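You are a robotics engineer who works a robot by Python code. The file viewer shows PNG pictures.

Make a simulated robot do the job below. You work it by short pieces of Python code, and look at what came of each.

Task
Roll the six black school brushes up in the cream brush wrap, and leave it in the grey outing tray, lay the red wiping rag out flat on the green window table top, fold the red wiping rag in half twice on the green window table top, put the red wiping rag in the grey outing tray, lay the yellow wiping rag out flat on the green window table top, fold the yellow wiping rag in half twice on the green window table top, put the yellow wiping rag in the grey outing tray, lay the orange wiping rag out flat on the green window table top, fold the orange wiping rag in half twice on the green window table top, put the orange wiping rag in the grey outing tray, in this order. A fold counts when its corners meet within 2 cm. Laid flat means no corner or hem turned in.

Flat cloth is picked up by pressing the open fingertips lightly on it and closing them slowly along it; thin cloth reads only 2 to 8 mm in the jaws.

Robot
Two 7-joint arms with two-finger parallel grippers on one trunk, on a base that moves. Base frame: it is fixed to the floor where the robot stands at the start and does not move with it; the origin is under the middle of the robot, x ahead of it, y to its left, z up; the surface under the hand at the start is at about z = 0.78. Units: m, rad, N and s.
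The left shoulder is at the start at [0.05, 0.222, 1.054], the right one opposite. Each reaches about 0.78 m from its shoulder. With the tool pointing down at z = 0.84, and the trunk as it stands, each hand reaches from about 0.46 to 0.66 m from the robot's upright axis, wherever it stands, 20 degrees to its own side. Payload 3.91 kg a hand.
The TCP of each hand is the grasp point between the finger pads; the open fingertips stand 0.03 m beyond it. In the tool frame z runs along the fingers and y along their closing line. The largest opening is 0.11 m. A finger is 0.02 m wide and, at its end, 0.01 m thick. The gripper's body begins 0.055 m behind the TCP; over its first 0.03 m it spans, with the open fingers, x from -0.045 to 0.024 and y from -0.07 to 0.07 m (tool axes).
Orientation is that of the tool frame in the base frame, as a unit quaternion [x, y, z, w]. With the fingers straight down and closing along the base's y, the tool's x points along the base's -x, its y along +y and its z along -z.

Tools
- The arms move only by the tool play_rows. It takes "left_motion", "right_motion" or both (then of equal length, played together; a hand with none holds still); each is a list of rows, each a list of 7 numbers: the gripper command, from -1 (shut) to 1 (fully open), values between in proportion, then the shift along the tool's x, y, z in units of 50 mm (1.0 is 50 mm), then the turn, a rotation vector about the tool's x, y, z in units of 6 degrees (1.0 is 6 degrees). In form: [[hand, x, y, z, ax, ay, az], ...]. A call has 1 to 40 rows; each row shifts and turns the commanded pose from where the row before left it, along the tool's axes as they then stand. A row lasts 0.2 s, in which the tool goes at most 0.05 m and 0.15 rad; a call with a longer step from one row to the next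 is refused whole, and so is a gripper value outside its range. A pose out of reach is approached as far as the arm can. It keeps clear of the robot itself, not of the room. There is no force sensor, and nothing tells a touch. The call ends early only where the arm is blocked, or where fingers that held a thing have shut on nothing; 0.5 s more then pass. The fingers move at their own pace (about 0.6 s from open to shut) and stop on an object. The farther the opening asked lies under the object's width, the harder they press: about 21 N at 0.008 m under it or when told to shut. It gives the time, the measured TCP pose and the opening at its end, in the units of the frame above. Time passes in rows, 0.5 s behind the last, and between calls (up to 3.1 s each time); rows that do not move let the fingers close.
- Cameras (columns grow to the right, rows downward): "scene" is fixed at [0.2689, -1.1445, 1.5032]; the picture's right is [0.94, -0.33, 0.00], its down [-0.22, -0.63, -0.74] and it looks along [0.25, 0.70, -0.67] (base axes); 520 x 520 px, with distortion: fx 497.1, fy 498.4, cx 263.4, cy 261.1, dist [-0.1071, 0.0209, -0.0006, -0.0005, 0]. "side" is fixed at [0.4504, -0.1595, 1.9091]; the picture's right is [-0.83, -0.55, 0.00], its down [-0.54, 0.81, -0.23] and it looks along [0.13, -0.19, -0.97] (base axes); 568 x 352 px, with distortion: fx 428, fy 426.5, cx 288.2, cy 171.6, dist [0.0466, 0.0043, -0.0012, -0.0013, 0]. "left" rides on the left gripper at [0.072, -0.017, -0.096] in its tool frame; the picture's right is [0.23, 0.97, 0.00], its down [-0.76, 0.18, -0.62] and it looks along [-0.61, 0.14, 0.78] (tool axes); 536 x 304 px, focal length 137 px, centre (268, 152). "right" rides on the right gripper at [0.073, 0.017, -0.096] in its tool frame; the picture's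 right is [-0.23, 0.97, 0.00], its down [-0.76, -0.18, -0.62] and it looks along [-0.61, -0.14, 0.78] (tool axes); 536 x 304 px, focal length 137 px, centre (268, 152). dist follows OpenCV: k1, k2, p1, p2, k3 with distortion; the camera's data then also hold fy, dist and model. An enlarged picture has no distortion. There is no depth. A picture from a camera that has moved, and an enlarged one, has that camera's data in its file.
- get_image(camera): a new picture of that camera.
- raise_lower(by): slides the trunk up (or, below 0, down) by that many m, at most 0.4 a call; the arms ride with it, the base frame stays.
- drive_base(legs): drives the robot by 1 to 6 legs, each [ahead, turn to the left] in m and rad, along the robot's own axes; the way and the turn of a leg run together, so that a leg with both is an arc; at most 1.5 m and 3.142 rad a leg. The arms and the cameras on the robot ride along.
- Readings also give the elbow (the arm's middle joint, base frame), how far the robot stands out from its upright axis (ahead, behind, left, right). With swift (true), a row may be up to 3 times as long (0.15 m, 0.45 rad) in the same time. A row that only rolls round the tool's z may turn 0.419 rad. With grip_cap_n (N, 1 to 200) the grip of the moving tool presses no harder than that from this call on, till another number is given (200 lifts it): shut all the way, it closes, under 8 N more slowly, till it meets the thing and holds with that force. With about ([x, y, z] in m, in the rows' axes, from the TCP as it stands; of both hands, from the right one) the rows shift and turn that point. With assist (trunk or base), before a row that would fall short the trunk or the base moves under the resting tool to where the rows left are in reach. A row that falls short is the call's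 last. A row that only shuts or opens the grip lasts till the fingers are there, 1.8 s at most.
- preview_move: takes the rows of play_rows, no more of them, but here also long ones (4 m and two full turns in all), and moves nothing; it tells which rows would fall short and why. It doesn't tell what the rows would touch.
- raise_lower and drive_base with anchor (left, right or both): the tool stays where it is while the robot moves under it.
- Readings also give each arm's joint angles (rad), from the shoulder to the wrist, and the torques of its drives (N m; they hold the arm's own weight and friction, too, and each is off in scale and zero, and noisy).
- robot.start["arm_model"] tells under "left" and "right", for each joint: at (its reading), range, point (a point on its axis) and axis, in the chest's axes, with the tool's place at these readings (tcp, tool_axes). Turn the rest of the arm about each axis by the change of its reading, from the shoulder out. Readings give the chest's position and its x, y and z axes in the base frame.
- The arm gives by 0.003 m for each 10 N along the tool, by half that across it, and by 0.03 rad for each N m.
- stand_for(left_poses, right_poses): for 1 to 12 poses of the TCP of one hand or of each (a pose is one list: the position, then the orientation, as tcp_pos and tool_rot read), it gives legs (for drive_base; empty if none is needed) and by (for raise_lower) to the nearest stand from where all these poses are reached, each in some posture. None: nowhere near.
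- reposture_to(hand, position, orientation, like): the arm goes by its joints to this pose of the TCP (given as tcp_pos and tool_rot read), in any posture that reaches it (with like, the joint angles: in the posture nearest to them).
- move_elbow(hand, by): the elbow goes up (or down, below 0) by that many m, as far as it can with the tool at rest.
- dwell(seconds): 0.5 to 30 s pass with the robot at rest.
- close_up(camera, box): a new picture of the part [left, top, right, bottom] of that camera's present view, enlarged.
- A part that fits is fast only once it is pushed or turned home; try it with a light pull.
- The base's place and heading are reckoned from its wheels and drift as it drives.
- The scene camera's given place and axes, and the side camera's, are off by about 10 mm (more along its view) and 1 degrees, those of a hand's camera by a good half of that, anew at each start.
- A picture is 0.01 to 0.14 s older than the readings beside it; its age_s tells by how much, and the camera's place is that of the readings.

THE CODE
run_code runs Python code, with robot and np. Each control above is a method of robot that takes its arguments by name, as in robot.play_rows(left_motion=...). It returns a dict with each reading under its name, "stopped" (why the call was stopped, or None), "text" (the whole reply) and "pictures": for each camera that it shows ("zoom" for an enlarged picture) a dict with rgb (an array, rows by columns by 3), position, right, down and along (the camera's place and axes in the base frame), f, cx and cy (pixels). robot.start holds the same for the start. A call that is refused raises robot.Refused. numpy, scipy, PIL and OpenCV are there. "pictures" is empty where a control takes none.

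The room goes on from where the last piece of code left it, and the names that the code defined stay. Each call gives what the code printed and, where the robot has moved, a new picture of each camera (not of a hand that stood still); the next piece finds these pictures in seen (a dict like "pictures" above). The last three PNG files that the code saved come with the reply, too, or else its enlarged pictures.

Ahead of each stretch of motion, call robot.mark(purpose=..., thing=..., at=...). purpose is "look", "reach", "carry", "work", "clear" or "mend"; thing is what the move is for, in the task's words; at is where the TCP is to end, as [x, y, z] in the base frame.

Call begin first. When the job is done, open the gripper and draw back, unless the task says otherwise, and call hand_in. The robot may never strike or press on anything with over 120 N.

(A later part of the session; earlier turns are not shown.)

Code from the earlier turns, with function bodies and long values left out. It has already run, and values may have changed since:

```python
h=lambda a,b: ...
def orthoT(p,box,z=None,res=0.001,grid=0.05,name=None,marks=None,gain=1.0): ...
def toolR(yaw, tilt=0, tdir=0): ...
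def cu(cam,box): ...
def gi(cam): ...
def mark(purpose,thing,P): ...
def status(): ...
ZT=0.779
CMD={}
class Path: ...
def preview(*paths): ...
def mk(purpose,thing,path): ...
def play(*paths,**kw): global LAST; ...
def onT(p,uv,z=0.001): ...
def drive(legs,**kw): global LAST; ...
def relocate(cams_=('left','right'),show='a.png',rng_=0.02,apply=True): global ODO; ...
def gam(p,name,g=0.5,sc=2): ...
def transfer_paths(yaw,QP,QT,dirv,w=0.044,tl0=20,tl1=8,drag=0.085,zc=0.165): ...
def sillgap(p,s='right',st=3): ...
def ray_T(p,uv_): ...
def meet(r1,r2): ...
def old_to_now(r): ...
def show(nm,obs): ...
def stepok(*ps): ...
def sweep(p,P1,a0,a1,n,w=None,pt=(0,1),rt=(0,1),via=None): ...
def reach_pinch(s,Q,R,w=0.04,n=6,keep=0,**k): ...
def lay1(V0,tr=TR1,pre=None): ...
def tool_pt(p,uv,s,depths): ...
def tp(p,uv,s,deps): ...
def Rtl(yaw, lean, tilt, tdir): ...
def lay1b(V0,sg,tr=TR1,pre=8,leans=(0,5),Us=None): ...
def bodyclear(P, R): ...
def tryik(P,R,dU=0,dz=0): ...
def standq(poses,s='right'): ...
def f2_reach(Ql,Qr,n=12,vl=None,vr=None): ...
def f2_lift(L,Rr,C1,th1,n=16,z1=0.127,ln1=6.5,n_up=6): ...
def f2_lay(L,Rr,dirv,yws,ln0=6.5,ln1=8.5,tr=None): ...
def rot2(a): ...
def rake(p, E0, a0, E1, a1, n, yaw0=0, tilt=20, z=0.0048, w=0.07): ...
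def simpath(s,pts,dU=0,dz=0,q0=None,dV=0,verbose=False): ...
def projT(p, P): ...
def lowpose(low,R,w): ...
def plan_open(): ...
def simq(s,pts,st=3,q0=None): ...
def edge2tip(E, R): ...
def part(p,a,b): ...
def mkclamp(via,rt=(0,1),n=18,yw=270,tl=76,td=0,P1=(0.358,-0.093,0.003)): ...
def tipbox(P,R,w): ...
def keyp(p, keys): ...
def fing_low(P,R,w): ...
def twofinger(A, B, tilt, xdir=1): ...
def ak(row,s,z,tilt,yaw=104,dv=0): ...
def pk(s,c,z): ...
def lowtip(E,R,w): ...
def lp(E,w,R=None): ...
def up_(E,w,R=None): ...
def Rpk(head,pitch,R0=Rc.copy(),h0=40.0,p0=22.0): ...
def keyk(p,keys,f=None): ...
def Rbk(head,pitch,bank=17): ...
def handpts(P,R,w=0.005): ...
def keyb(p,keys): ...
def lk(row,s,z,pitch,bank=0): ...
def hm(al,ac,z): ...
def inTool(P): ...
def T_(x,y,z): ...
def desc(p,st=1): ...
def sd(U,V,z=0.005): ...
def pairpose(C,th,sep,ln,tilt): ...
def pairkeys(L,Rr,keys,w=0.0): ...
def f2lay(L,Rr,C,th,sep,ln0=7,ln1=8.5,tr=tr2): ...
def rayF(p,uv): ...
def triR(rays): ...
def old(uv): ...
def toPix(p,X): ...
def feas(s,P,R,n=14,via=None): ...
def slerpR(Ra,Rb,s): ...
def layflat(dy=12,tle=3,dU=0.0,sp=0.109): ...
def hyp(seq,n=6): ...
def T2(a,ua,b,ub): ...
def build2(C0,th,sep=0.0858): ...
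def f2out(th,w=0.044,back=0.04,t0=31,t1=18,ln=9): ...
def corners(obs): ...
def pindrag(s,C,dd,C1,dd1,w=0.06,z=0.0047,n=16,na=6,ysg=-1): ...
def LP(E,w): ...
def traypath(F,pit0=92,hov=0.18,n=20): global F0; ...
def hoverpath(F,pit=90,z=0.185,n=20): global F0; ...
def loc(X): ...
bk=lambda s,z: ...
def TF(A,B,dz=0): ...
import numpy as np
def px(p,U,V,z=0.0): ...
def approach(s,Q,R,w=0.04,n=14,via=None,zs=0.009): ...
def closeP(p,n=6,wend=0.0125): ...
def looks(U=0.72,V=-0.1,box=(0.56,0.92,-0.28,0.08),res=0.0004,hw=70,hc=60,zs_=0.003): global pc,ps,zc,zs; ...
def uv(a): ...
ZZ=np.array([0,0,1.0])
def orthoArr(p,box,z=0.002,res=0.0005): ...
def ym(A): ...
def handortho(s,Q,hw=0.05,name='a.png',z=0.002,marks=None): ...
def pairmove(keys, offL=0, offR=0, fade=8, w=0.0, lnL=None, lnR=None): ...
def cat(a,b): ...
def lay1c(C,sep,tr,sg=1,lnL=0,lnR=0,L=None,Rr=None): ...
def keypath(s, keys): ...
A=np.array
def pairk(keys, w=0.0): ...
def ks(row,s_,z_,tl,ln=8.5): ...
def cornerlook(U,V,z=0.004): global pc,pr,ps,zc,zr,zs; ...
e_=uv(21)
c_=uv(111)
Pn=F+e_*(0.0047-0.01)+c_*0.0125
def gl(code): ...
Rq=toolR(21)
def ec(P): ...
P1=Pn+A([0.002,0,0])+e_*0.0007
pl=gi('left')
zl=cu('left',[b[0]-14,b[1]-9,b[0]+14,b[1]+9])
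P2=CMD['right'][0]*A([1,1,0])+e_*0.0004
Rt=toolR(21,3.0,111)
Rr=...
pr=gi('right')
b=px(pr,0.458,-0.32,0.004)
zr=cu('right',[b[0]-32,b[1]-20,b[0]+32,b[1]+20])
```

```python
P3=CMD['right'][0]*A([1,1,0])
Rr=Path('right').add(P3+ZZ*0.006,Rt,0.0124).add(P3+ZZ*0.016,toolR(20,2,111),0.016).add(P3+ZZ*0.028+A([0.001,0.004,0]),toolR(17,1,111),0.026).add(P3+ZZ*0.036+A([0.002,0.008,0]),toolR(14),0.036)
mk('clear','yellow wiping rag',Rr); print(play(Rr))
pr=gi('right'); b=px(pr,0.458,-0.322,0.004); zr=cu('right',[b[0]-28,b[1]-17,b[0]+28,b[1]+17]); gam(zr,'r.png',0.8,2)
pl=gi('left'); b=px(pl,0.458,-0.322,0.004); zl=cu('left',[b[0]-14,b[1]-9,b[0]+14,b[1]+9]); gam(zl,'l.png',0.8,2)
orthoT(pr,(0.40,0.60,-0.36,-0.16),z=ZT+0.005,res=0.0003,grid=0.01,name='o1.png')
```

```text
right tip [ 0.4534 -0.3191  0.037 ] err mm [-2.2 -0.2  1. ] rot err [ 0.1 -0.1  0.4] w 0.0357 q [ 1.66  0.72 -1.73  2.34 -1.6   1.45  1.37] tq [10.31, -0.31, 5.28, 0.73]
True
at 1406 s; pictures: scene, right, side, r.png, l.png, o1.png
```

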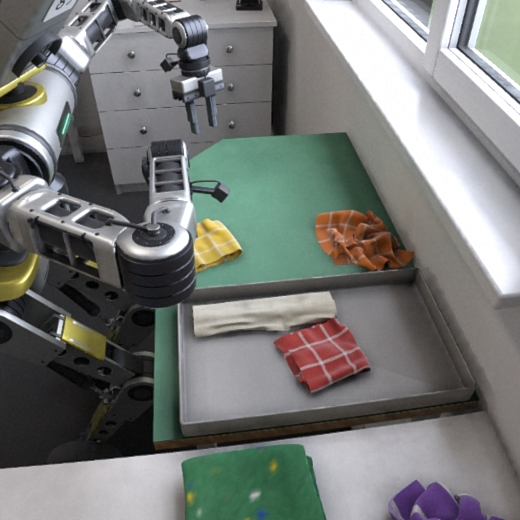

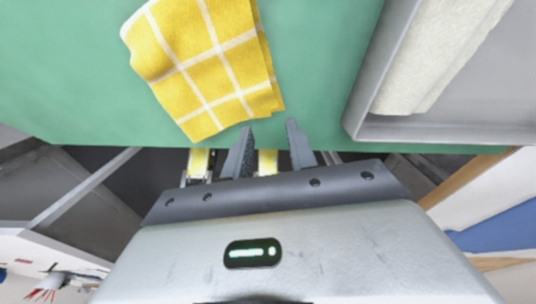

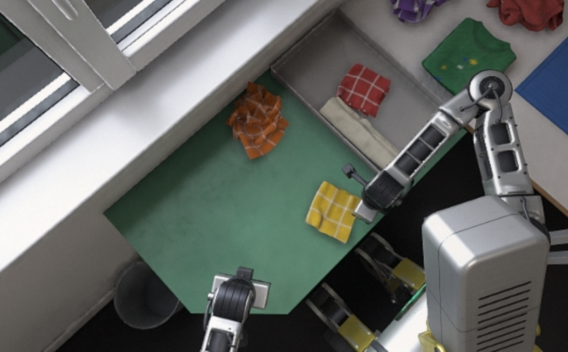

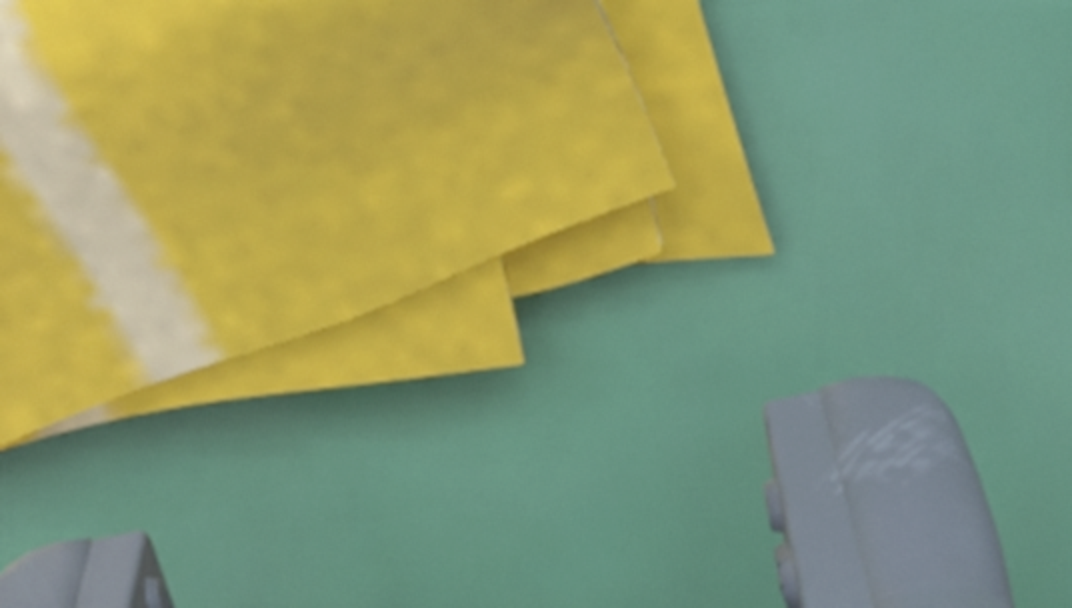

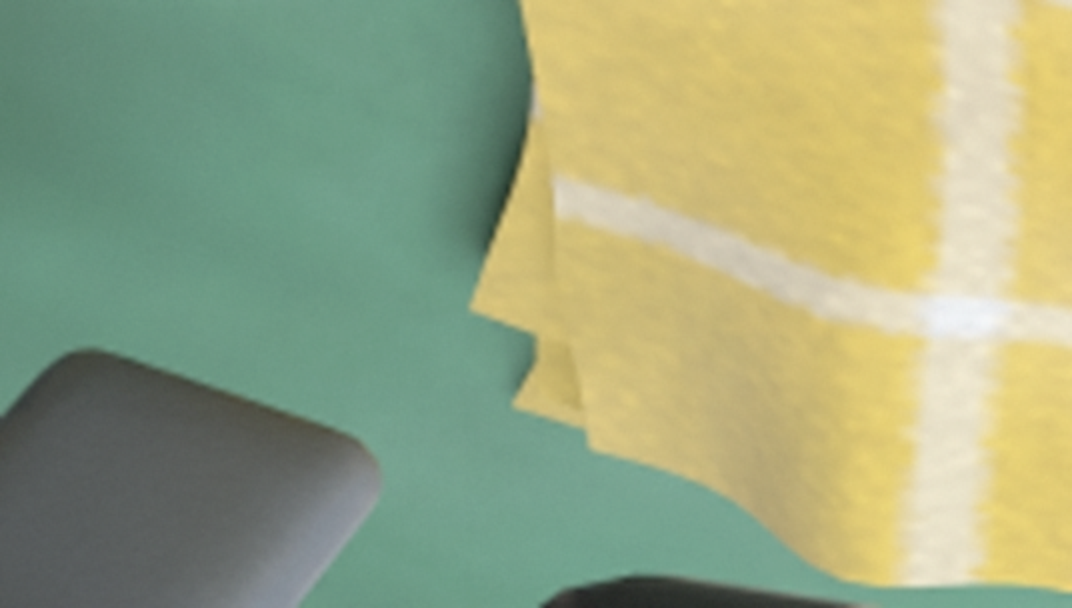

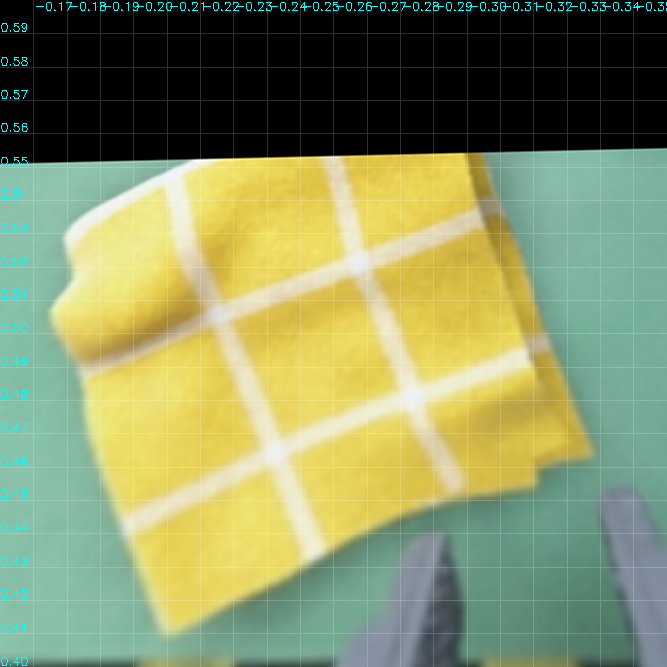

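```python
cs=corners({'ft':[(zr,(774,254)),(zl,(513,406))],'nt':[(zr,(675,187)),(zl,(590,447))],'nb':[(zr,(524,364)),(zl,(470,308))]})
pts_={n_:onT(zr,h(*b),z_) for n_,b,z_ in [('ft',(774,254),0.0014),('fb',(662,253),0.0039),('nt',(675,187),0.0058),('nb',(524,364),0.0045)]}
import itertools
for a,b in itertools.combinations(pts_,2): print(a,b,round(np.linalg.norm(pts_[a]-pts_[b])*1000,1))
print(pts_)
o=pindrag('right',A([0.49,-0.27,0]),18,A([0.42,-0.22,0]),-5); desc(o,2)
```

```text
ft [ 0.4617 -0.3386  0.0022] [0.4 0.4]
nt [ 0.4678 -0.3309  0.0069] [0.4 0.4]
nb [ 0.4545 -0.3213  0.0057] [0.4 0.4]
ft nt 10.9
ft nb 19.0
nt nb 16.4
ft fb 8.5
ft nt 10.8
ft nb 19.1
fb nt 5.7
fb nb 12.3
nt nb 16.6
{'ft': array([ 0.4617, -0.3386,  0.0014]), 'fb': array([ 0.4625, -0.3305,  0.0039]), 'nt': array([ 0.4679, -0.3309,  0.0058]), 'nb': array([ 0.4544, -0.3213,  0.0045])}
0 [ 0.456 -0.319  0.036] tilt 0 tdir 0 x [0.97 0.24 0.  ] w 0.036
2 [ 0.461 -0.312  0.038] tilt 0 tdir 0 x [ 1.   -0.03  0.  ] w 0.0404
4 [ 0.469 -0.3    0.04 ] tilt 0 tdir 0 x [ 0.95 -0.3   0.  ] w 0.0447
6 [ 0.478 -0.287  0.04 ] tilt 0 tdir 0 x [ 0.84 -0.54  0.  ] w 0.0491
8 [ 0.487 -0.275  0.036] tilt 0 tdir 0 x [ 0.66 -0.75  0.  ] w 0.0535
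10 [ 0.49  -0.27   0.026] tilt 0 tdir 0 x [ 0.44 -0.9   0.  ] w 0.0578
12 [ 0.49  -0.27   0.012] tilt 0 tdir 0 x [ 0.31 -0.95  0.  ] w 0.06
14 [ 0.49  -0.27   0.005] tilt 0 tdir 0 x [ 0.31 -0.95  0.  ] w 0.06
16 [ 0.487 -0.268  0.005] tilt 0 tdir 0 x [ 0.28 -0.96  0.  ] w 0.06
18 [ 0.479 -0.262  0.005] tilt 0 tdir 0 x [ 0.21 -0.98  0.  ] w 0.06
20 [ 0.468 -0.254  0.005] tilt 0 tdir 0 x [ 0.11 -0.99  0.  ] w 0.06
22 [ 0.455 -0.245  0.005] tilt 0 tdir 0 x [ 0.01 -1.    0.  ] w 0.06
24 [ 0.442 -0.236  0.005] tilt 0 tdir 0 x [-0.06 -1.    0.  ] w 0.06
26 [ 0.431 -0.228  0.005] tilt 0 tdir 0 x [-0.09 -1.    0.  ] w 0.06
28 [ 0.423 -0.222  0.005] tilt 0 tdir 0 x [-0.09 -1.    0.  ] w 0.06
30 [ 0.42  -0.22   0.005] tilt 0 tdir 0 x [-0.09 -1.    0.  ] w 0.06
at 1406 s; pictures: none, as the robot has not moved
```

```python
ftp=pts_['ft']*A([1,1,0]); e0,c0=0.044,0.058
Cp=ftp+e0*uv(21)+c0*uv(111)+A([0.002,0,0]); Cq=A([0.369,-0.292,0])+e0*uv(-4)+c0*uv(86)+A([0.002,0,0])
Rr=pindrag('right',Cp,111,Cq,86,w=0.05,z=0.0036,n=16,na=6,ysg=-1); desc(Rr,3)
r=preview(Rr)
```

```text
0 [ 0.456 -0.319  0.036] tilt 0 tdir 0 x [0.97 0.24 0.  ] w 0.036
3 [ 0.472 -0.289  0.041] tilt 0 tdir 0 x [0.95 0.3  0.  ] w 0.043
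6 [ 0.484 -0.269  0.022] tilt 0 tdir 0 x [0.93 0.36 0.  ] w 0.05
9 [ 0.484 -0.269  0.004] tilt 0 tdir 0 x [0.93 0.36 0.  ] w 0.05
12 [ 0.478 -0.266  0.004] tilt 0 tdir 0 x [0.96 0.29 0.  ] w 0.05
15 [ 0.463 -0.259  0.004] tilt 0 tdir 0 x [0.99 0.14 0.  ] w 0.05
18 [ 0.445 -0.25   0.004] tilt 0 tdir 0 x [ 1.   -0.01  0.  ] w 0.05
21 [ 0.429 -0.242  0.004] tilt 0 tdir 0 x [ 1.   -0.07  0.  ] w 0.05
24 [ 0.42  -0.238  0.004] tilt 0 tdir 0 x [ 1.   -0.07  0.  ] w 0.05
25 [ 0.419 -0.237  0.004] tilt 0 tdir 0 x [ 1.   -0.07  0.  ] w 0.05
25 rows: every row is in reach
at 1406 s; pictures: scene, side
```

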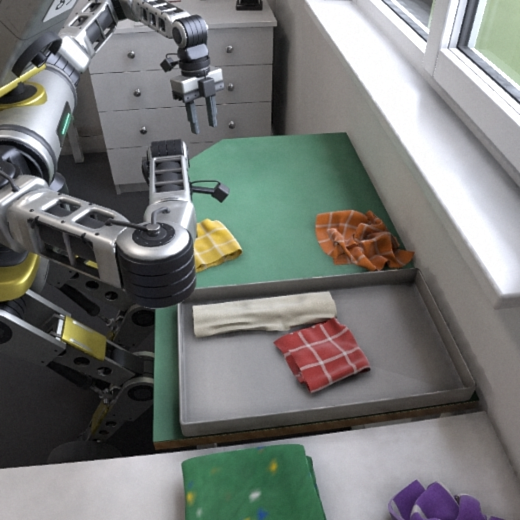

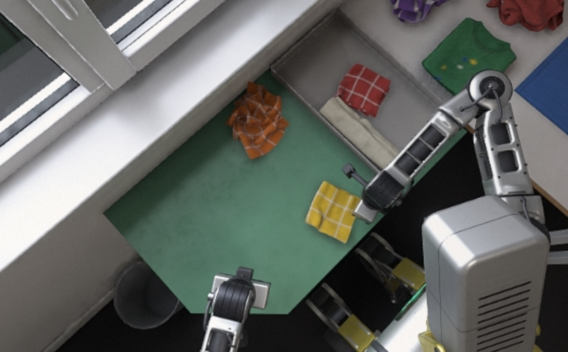

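```python
Pe,Re,we=Rr.pts[-1]
Rr.add(Pe+ZZ*0.006,Re,we).add(Pe+ZZ*0.02,Re,we).add(Pe+ZZ*0.038,Re,we).add(Pe+ZZ*0.05,Re,we)
mk('carry','yellow wiping rag',Rr); print(play(Rr))
pr=gi('right'); b=px(pr,0.372,-0.285,0.0); zr=cu('right',[b[0]-28,b[1]-17,b[0]+28,b[1]+17]); gam(zr,'r.png',0.8,2)
pl=gi('left'); b=px(pl,0.38,-0.27,0.0); zl=cu('left',[b[0]-24,b[1]-15,b[0]+24,b[1]+15]); gam(zl,'l.png',0.8,2)
orthoT(pr,(0.34,0.54,-0.34,-0.12),z=ZT+0.004,res=0.0003,grid=0.01,name='o1.png')
```

```text
right tip [ 0.4164 -0.2379  0.0546] err mm [-2.6 -0.7  1. ] rot err [-0.1  0.1  0. ] w 0.0499 q [ 1.63  0.38 -1.62  2.28 -1.54  1.51  1.98] tq [10.71, -0.31, 5.64, 0.41]
True
at 1412 s; pictures: scene, right, side, r.png, l.png, o1.png
```

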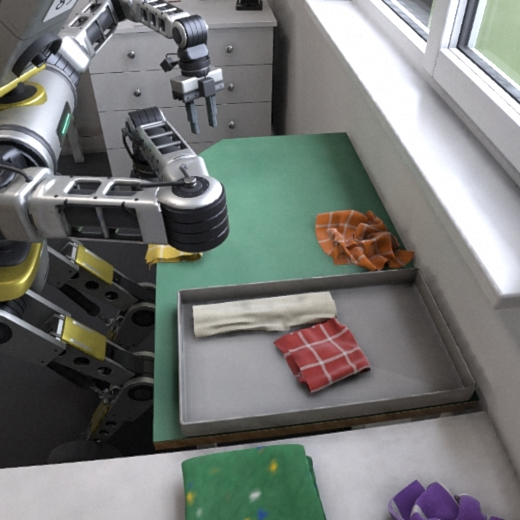

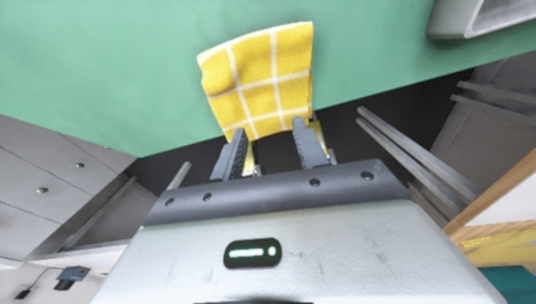

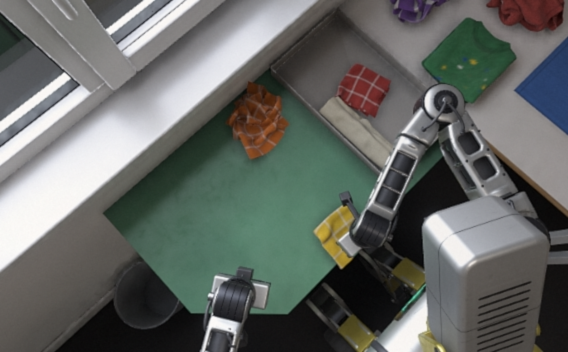

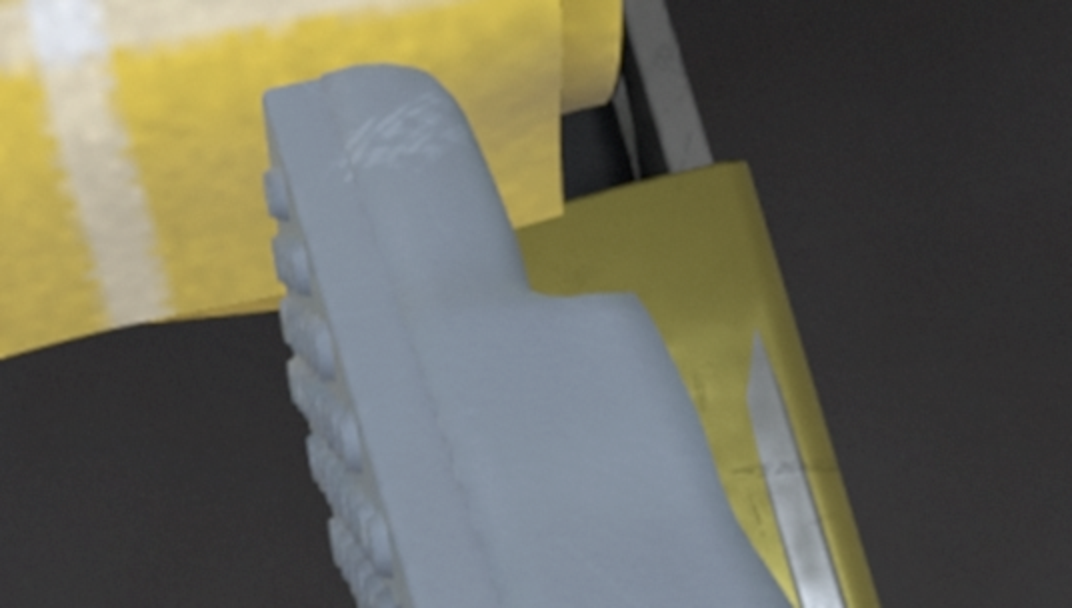

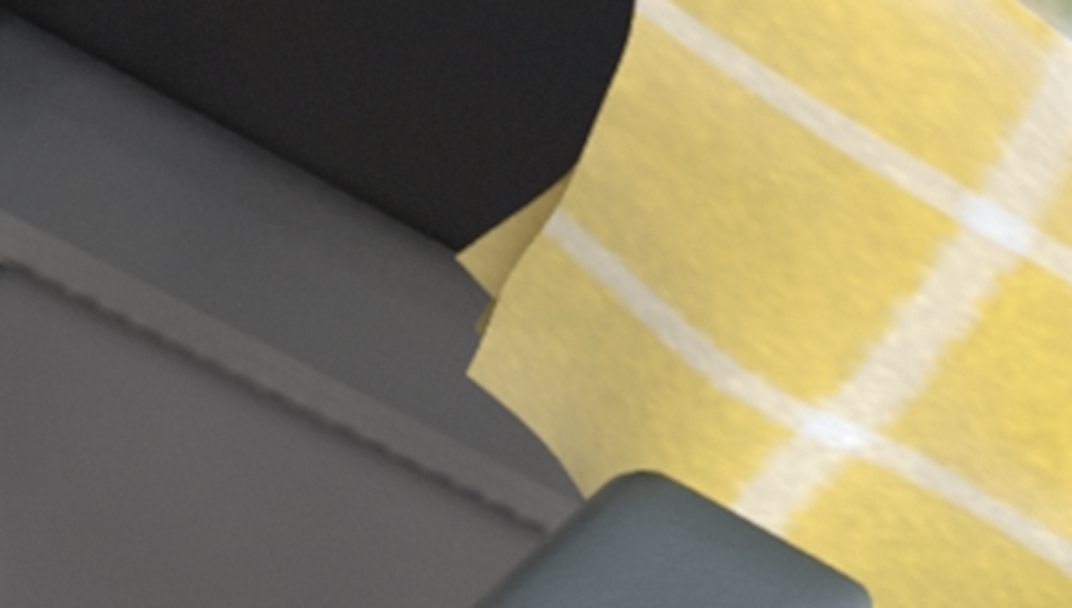

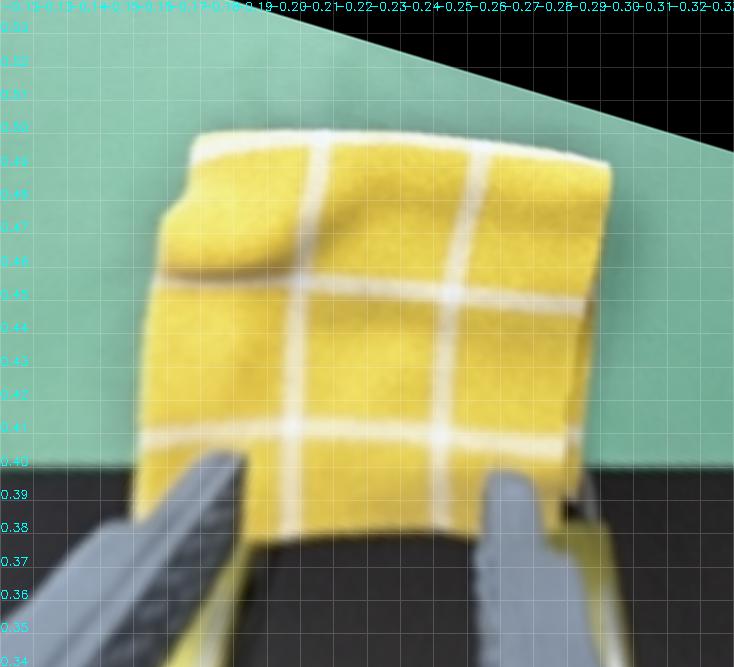

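```python
pc=gi('scene'); b=px(pc,0.39,-0.29,0.0); zc=cu('scene',[b[0]-20,b[1]-20,b[0]+20,b[1]+20]); gam(zc,'sc.png',0.7,2)
print(T2(zr,(563,215),zl,(467,374)))
Rc=toolR(-35,68,55); dd=uv(55)
for w in (0.05,0.0): print(w,LP(A([0.386,-0.26,-0.021]),w))
print(Rc)
```

```text
(array([ 0.3785, -0.2881, -0.0005]), 0.6)
0.05 [ 0.3914 -0.2523  0.0022]
0.0 [ 0.386 -0.26  -0.021]
[[ 0.8192 -0.2149  0.5318]
 [-0.5736 -0.3069  0.7595]
 [ 0.     -0.9272 -0.3746]]
at 1412 s; pictures: sc.png
```

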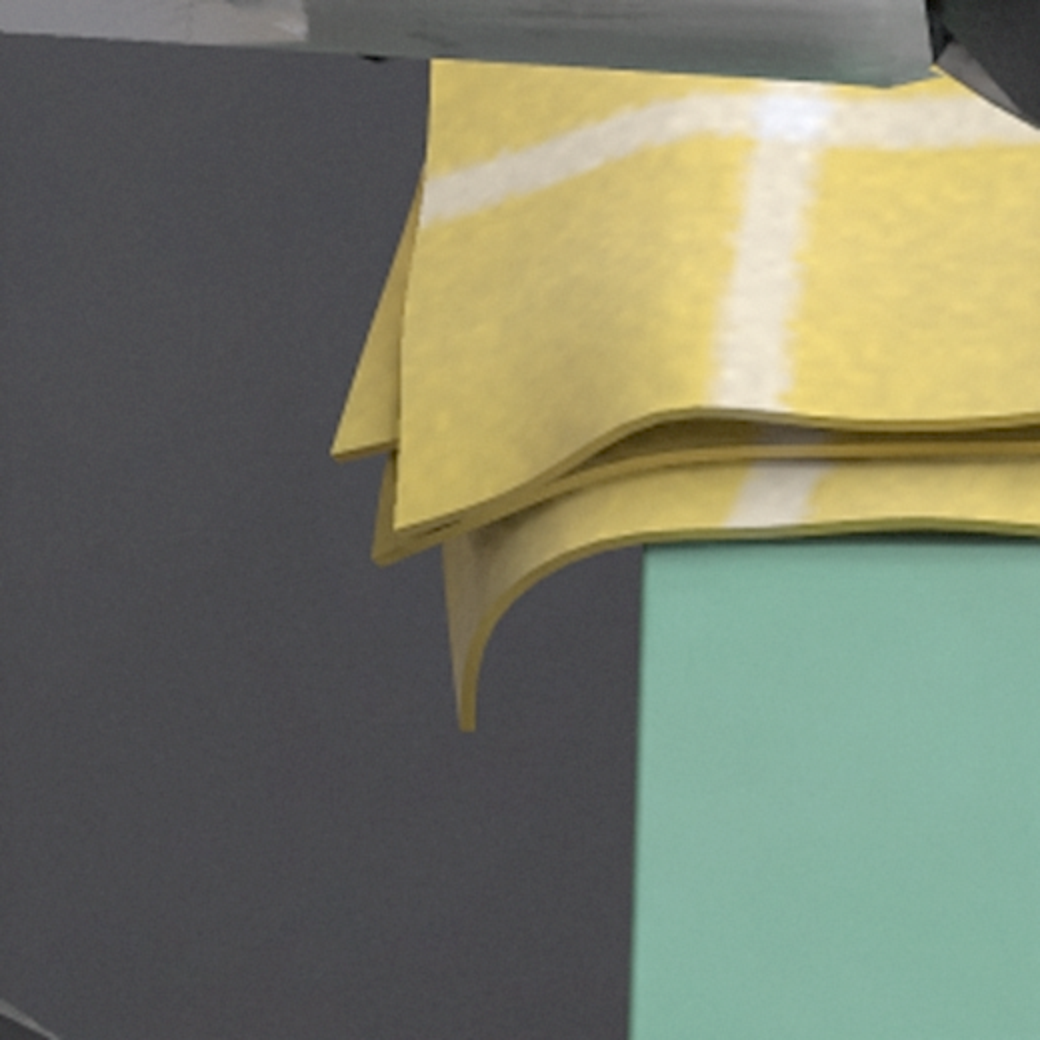

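```python
mark('reach','yellow wiping rag',A([0.249,-0.237,0.054]))
drive([[-0.17,0]]); status(); print(relocate()); print({k:np.round(v[0],4) for k,v in CMD.items()})
```

```text
chest [-0.018  -0.2049  1.054 ] heading 0.2 None
left tcp [0.3425 0.0203 0.9302] tip [0.3446 0.0167 0.9005] z [ 0.07 -0.12 -0.99] yaw 124.8 w 0.0406 q [ 2.15  1.11 -1.99  2.18  1.84 -1.38  0.04] tq [7.23, -3.42, 4.9, -1.37, -0.13, 0.13, -0.12] elb z 1.128
right tcp [ 0.2407 -0.2396  0.8635] tip [ 0.2406 -0.2396  0.8335] z [-0. -0. -1.] yaw -4.1 w 0.0499 q [ 1.63  0.38 -1.62  2.28 -1.54  1.51  1.98] tq [9.8, 0.76, 5.55, 0.31, -0.06, -0.02, 0.09] elb z 1.071
t 1413.6 stopped None chest [-0.018  -0.2049  1.054 ]
points 110 inliers 106 ODO [ 0.0053  0.0066 -0.0159] -> [ 0.0045  0.0041 -0.0127]
None
{'left': array([0.3437, 0.0147, 0.1215]), 'right': array([ 0.2405, -0.242 ,  0.0545])}
at 1414 s; pictures: scene, right, left, side, a.png
```

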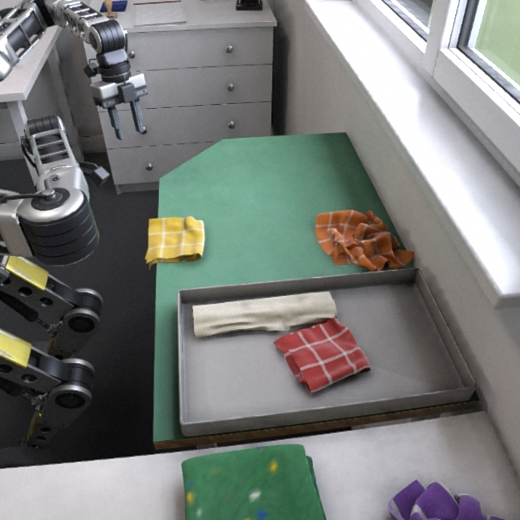

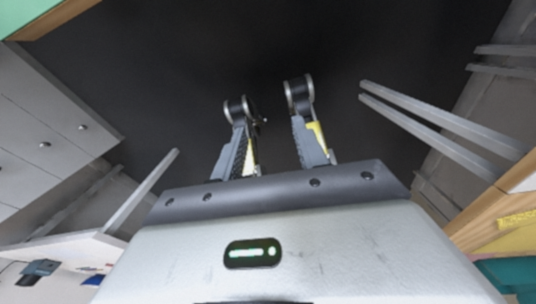

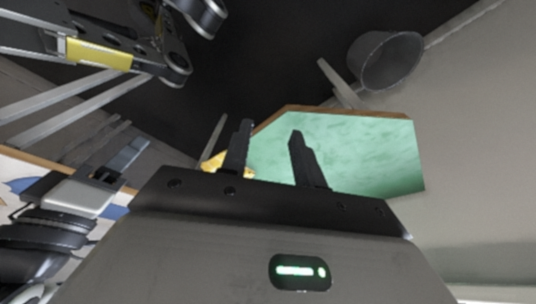

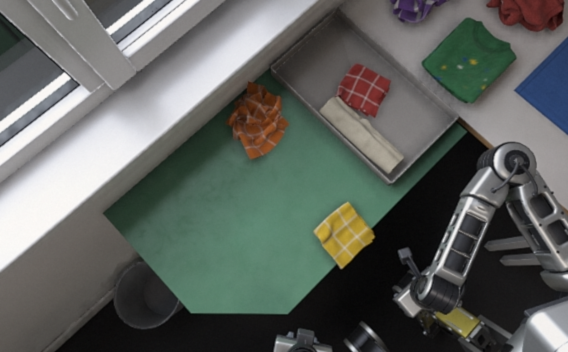

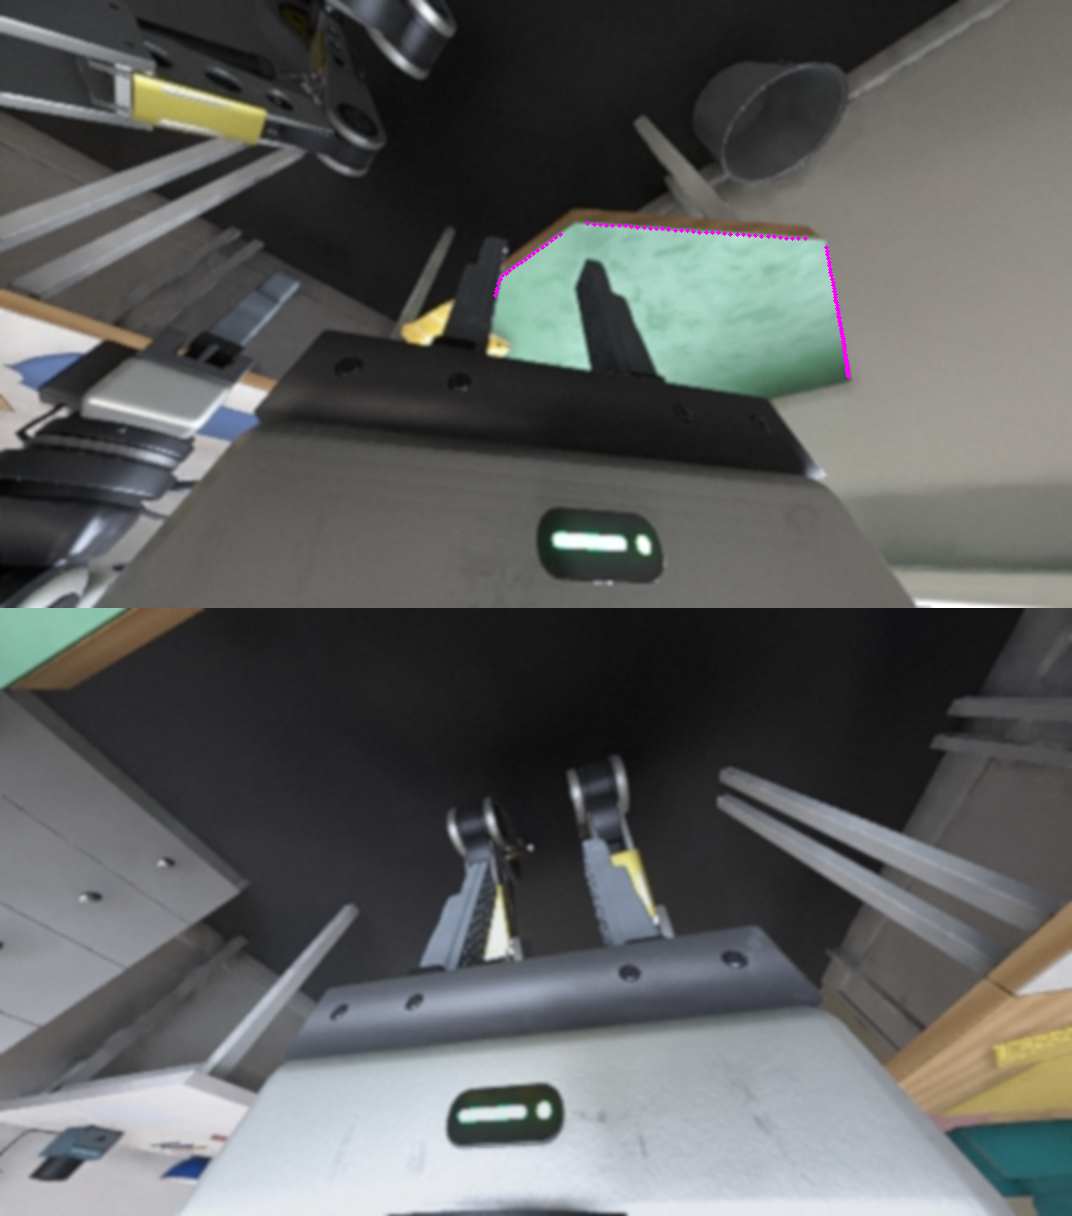

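```python
E=A([0.386,-0.262,-0.024]); Ppre=LP(E-dd*0.032,0.05)
Rr=Path('right').to(Ppre,Rc,0.05,n=17,via=[A([0.31,-0.28,0.045])])
print(stepok(Rr)); r=preview(Rr)
if 'short' not in r['text']:
    mk('reach','yellow wiping rag',Rr); print(play(Rr))
    pr=gi('right'); b=px(pr,0.385,-0.275,-0.005); zr=cu('right',[b[0]-45,b[1]-28,b[0]+45,b[1]+28]); gam(zr,'r.png',0.7,2)
    pc=gi('scene'); b=px(pc,0.38,-0.28,0.0); zc=cu('scene',[b[0]-25,b[1]-25,b[0]+25,b[1]+25]); gam(zc,'sc.png',0.7,2)
    ps=gi('side'); a=px(ps,0.385,-0.275,0); zs=cu('side',[a[0]-26,a[1]-17,a[0]+26,a[1]+17]); gam(zs,'o1.png',0.7,2)
```

```text
max step 0.076 0.012
True
17 rows: every row is in reach
right tip [ 0.3726 -0.2802 -0.0003] err mm [-0.4  0.4  0.5] rot err [-0.1  0.   0. ] w 0.0499 q [ 0.51  1.11 -1.17  2.22 -2.83  0.23  2.16] tq [6.21, 4.18, 5.01, 4.2]
True
at 1417 s; pictures: scene, right, side, r.png, sc.png, o1.png
```

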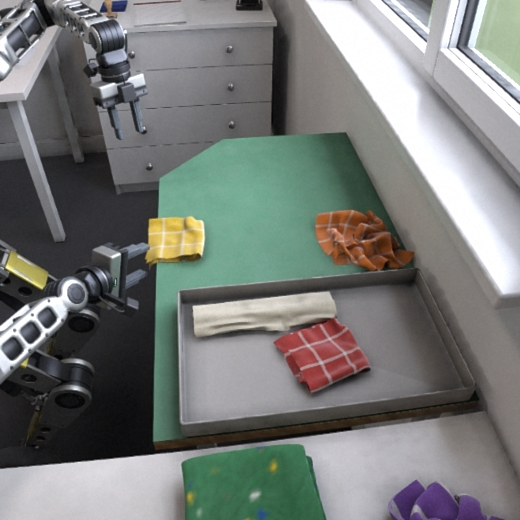

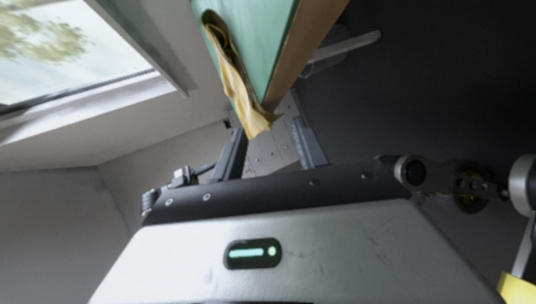

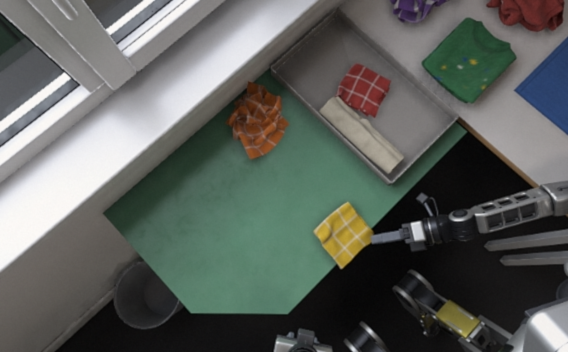

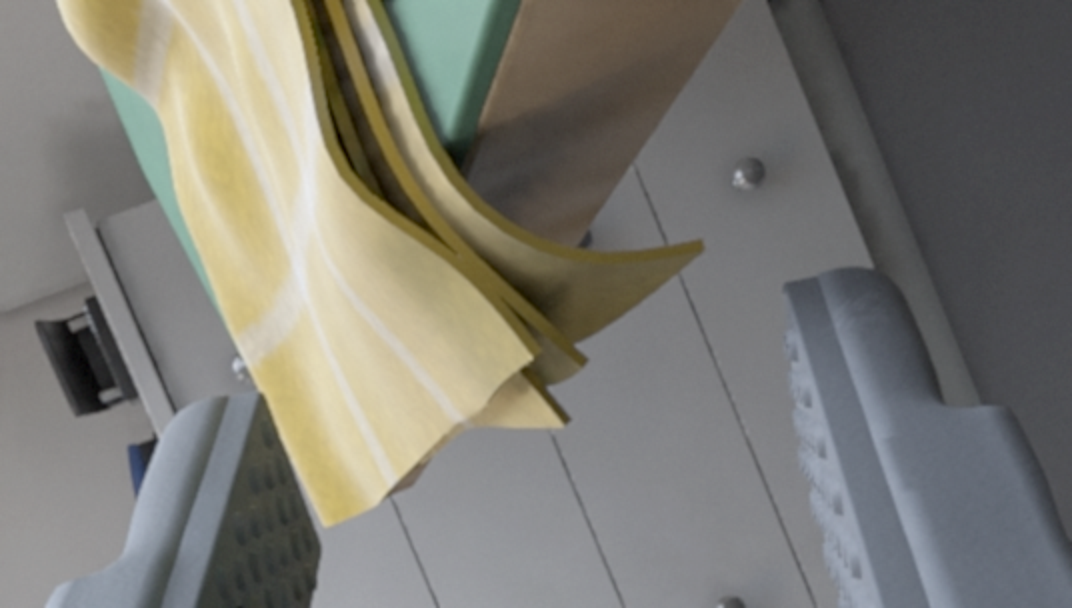

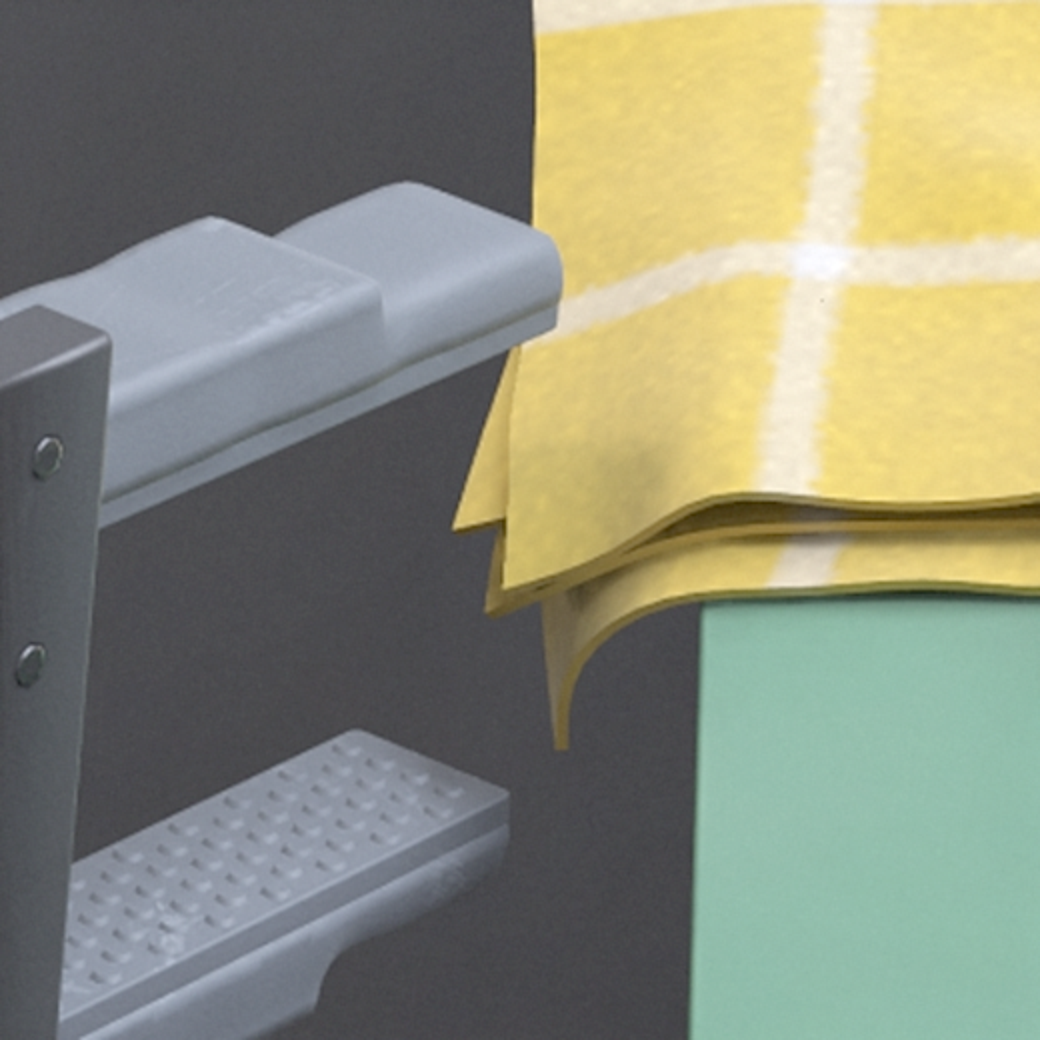

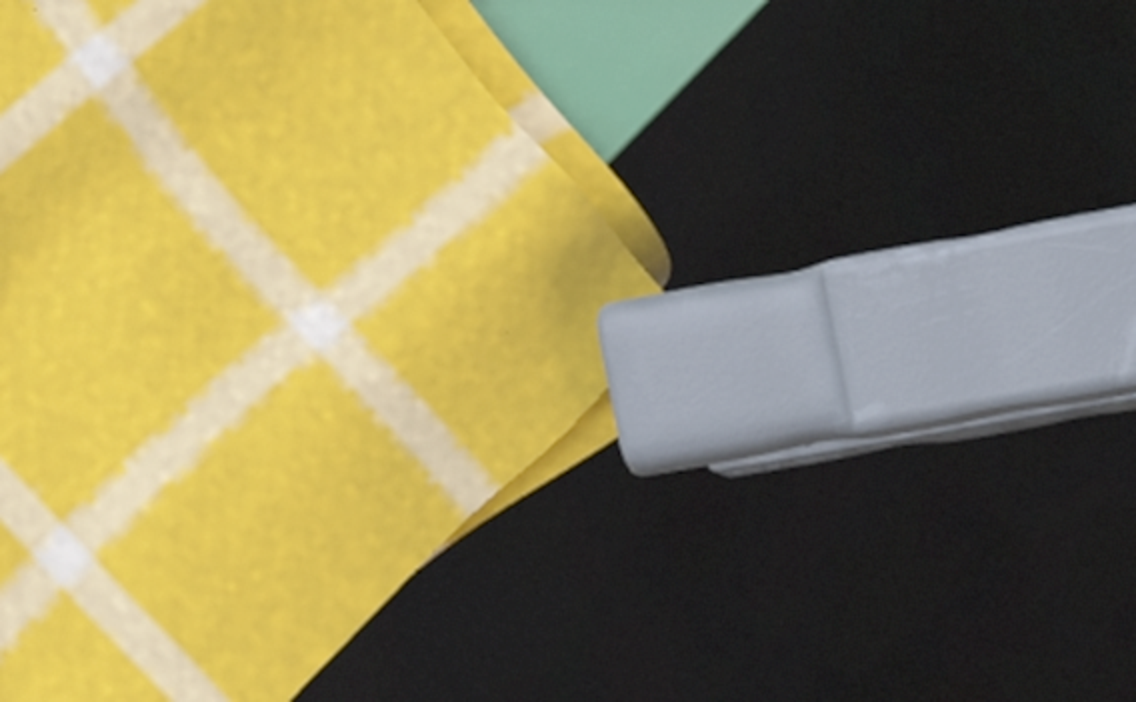

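```python
for n_,a,b in [('ft',(562,748),(703,245)),('fb',(487,611),(586,362)),('nt',(503,590),(533,356)),('nb',(454,529),(569,423)),('low R',(509,793),(785,284)),('up R',(558,327),(259,391)),('ft knee',(580,655),(575,256))]:
    print(n_,T2(zc,a,zr,b))
print(onT(zc,h(702,620),0.0),onT(zc,h(692,1000),0.0),onT(zs,h(700,70),0.0),onT(zr,h(500,55),0.0))
print(np.round(E-dd*0.032+0.01*Rc[:,0],4))
```

```text
ft (array([ 0.3818, -0.296 , -0.0164]), 0.9)
fb (array([ 0.3764, -0.2891, -0.0036]), 0.5)
nt (array([ 0.3786, -0.2915,  0.0014]), 0.7)
nb (array([ 0.3728, -0.2777, -0.0028]), 0.6)
low R (array([ 0.3757, -0.2957, -0.0224]), 0.8)
up R (array([ 0.387 , -0.2798,  0.0251]), 0.9)
ft knee (array([ 0.3853, -0.2947, -0.0051]), 0.8)
[ 0.3987 -0.2972 -0.    ] [ 0.3991 -0.3497  0.    ] [ 0.3982 -0.3135  0.    ] [ 0.3979 -0.312   0.    ]
[ 0.3758 -0.2939 -0.024 ]
at 1417 s; pictures: none, as the robot has not moved
```

```python
Rr=Path('right')
for U_,V_,z_,w in [(0.374,-0.280,-0.026,.051),(0.381,-0.271,-0.027,.052),(0.386,-0.2645,-0.027,.052),(0.3875,-0.263,-0.025,.05),(0.3872,-0.263,-0.020,.044),(0.3855,-0.263,-0.014,.037),(0.3835,-0.263,-0.0085,.030),(0.3818,-0.263,-0.004,.024)]:
    Rr.add(LP(A([U_,V_,z_]),w),Rc,w)
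r=preview(Rr)
def clamplook():
    global zr,zc
    pr=gi('right'); b=px(pr,0.385,-0.28,-0.002); zr=cu('right',[b[0]-45,b[1]-28,b[0]+45,b[1]+28]); gam(zr,'r.png',0.7,2)
    pc=gi('scene'); b=px(pc,0.38,-0.28,0.0); zc=cu('scene',[b[0]-25,b[1]-25,b[0]+25,b[1]+25]); gam(zc,'sc.png',0.7,2)
if 'short' not in r['text']:
    mk('reach','yellow wiping rag',Rr); print(play(Rr)); clamplook()
```

```text
8 rows: every row is in reach
right tip [ 0.3836 -0.2597  0.0066] err mm [-0.8 -0.4 -0.6] rot err [ 0.2 -0.1  0.1] w 0.0236 q [ 0.43  1.   -1.03  2.21 -2.6   0.33  1.91] tq [6.83, 4.48, 5.02, 4.96]
True
at 1419 s; pictures: scene, right, side, r.png, sc.png
```

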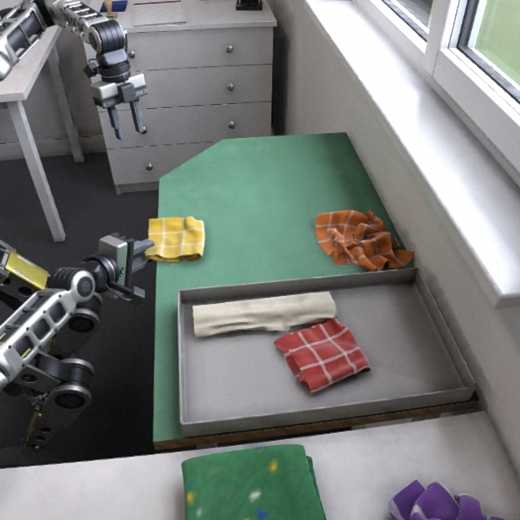

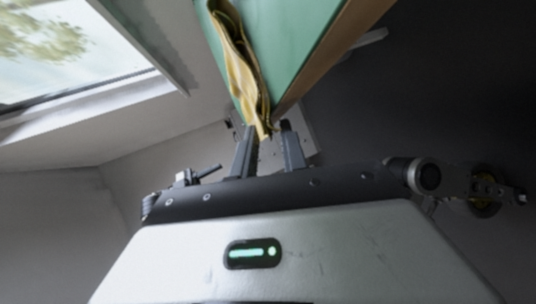

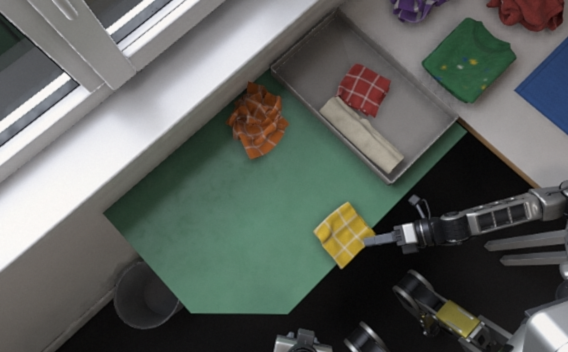

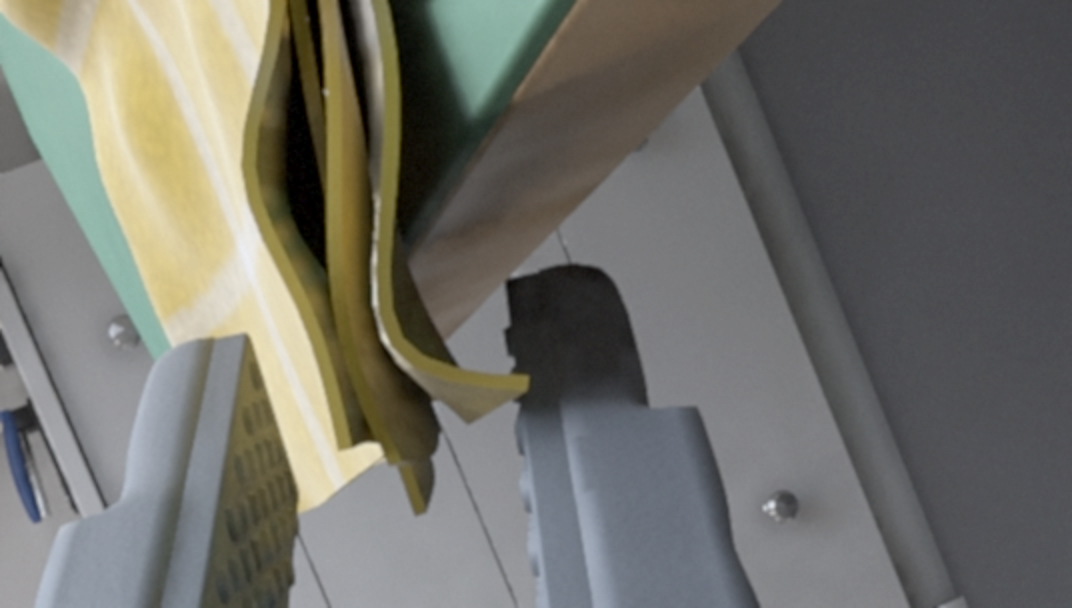

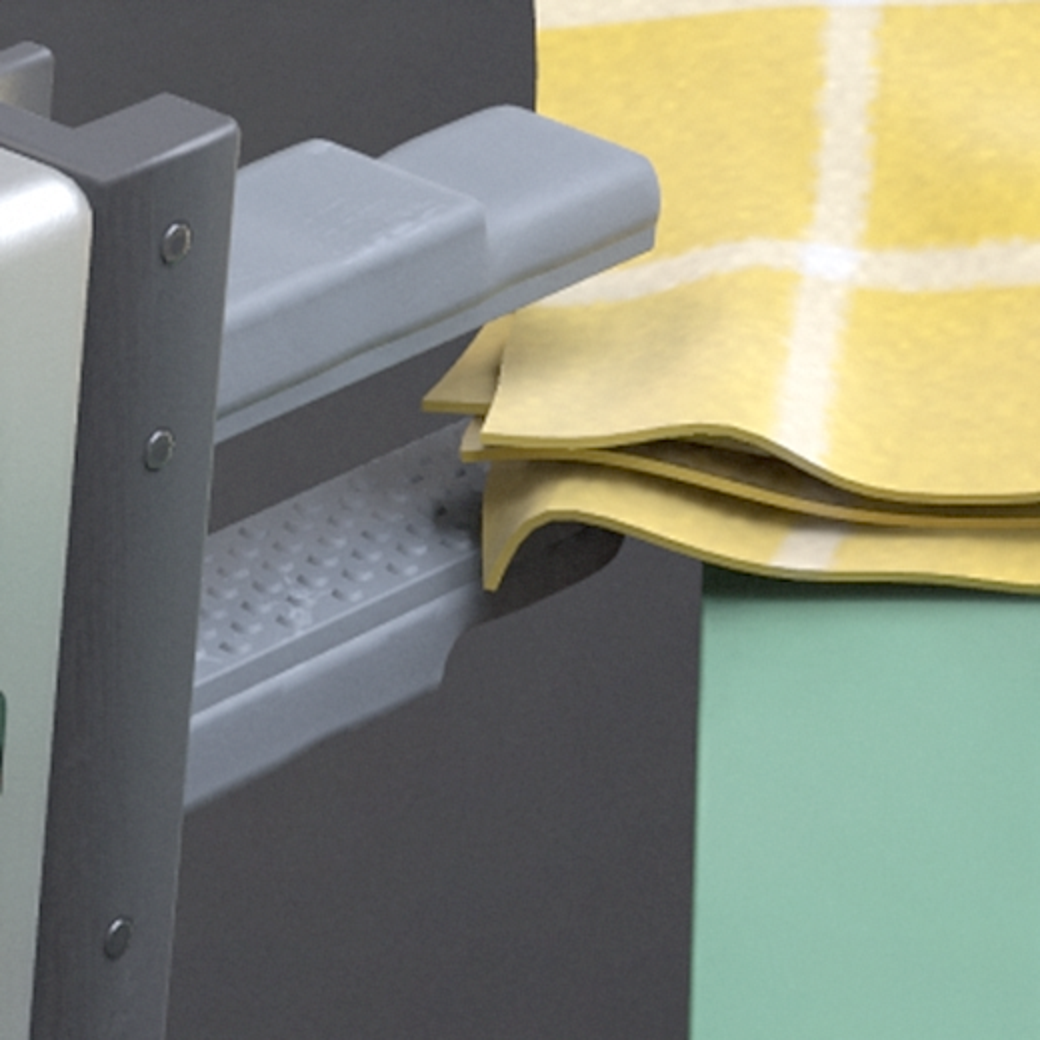

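```python
P0,R0,_=CMD['right']; Ecur=A([0.3818,-0.263,-0.004])
for n_,a,b in [('ft',(493,589),(529,381)),('ft foot',(484,478),(472,421)),('ft knee',(548,515),(400,350)),('fb',(461,458),(405,467)),('nt',(483,444),(345,449)),('nb',(423,409),(420,513)),('up R',(654,248),(246,335))]:
    X,e=T2(zc,a,zr,b); print(n_,X,e,' tool(x right, y down, z along):',np.round(Rc.T@(X-Ecur)*1000,1))
```

```text
ft [ 0.3784 -0.2965  0.0063] 0.9  tool(x right, y down, z along): [ 16.4   1.5 -31.1]
ft foot [ 0.3777 -0.2824  0.008 ] 0.4  tool(x right, y down, z along): [  7.8  -4.3 -21.4]
ft knee [ 0.3847 -0.2948  0.0141] 1.1  tool(x right, y down, z along): [ 20.6  -7.6 -29.4]
fb [ 0.3764 -0.2878  0.0159] 0.9  tool(x right, y down, z along): [  9.8  -9.7 -29.2]
nt [ 0.3794 -0.291   0.0205] 0.9  tool(x right, y down, z along): [ 14.1 -13.6 -31.7]
nb [ 0.3724 -0.2787  0.0145] 0.6  tool(x right, y down, z along): [  1.3 -10.3 -23.9]
up R [ 0.395  -0.2633  0.02  ] 0.9  tool(x right, y down, z along): [ 11.  -25.   -2.2]
at 1419 s; pictures: none, as the robot has not moved
```

```python
Rr=Path('right')
for U_,V_,z_,w in [(0.3808,-0.264,-0.003,.019),(0.3800,-0.265,-0.001,.0135),(0.3795,-0.2655,0.001,.008),(0.3795,-0.2655,0.0025,0.0),(0.3795,-0.2655,0.0025,0.0)]:
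    Rr.add(LP(A([U_,V_,z_]),max(w,0.004)),Rc,w)
mk('reach','yellow wiping rag',Rr); print(play(Rr)); clamplook()
ps=gi('side'); a=px(ps,0.385,-0.275,0); zs=cu('side',[a[0]-26,a[1]-17,a[0]+26,a[1]+17]); gam(zs,'o1.png',0.7,2)
```

```text
right tip [ 0.3799 -0.2644  0.0058] err mm [-0.   0.5  1.4] rot err [ 0.6 -0.4  0.2] w 0.0043 q [ 0.37  1.01 -0.98  2.22 -2.55  0.32  1.83] tq [4.98, 5.19, 3.86, 3.58]
True
at 1421 s; pictures: scene, right, side, r.png, sc.png, o1.png
```

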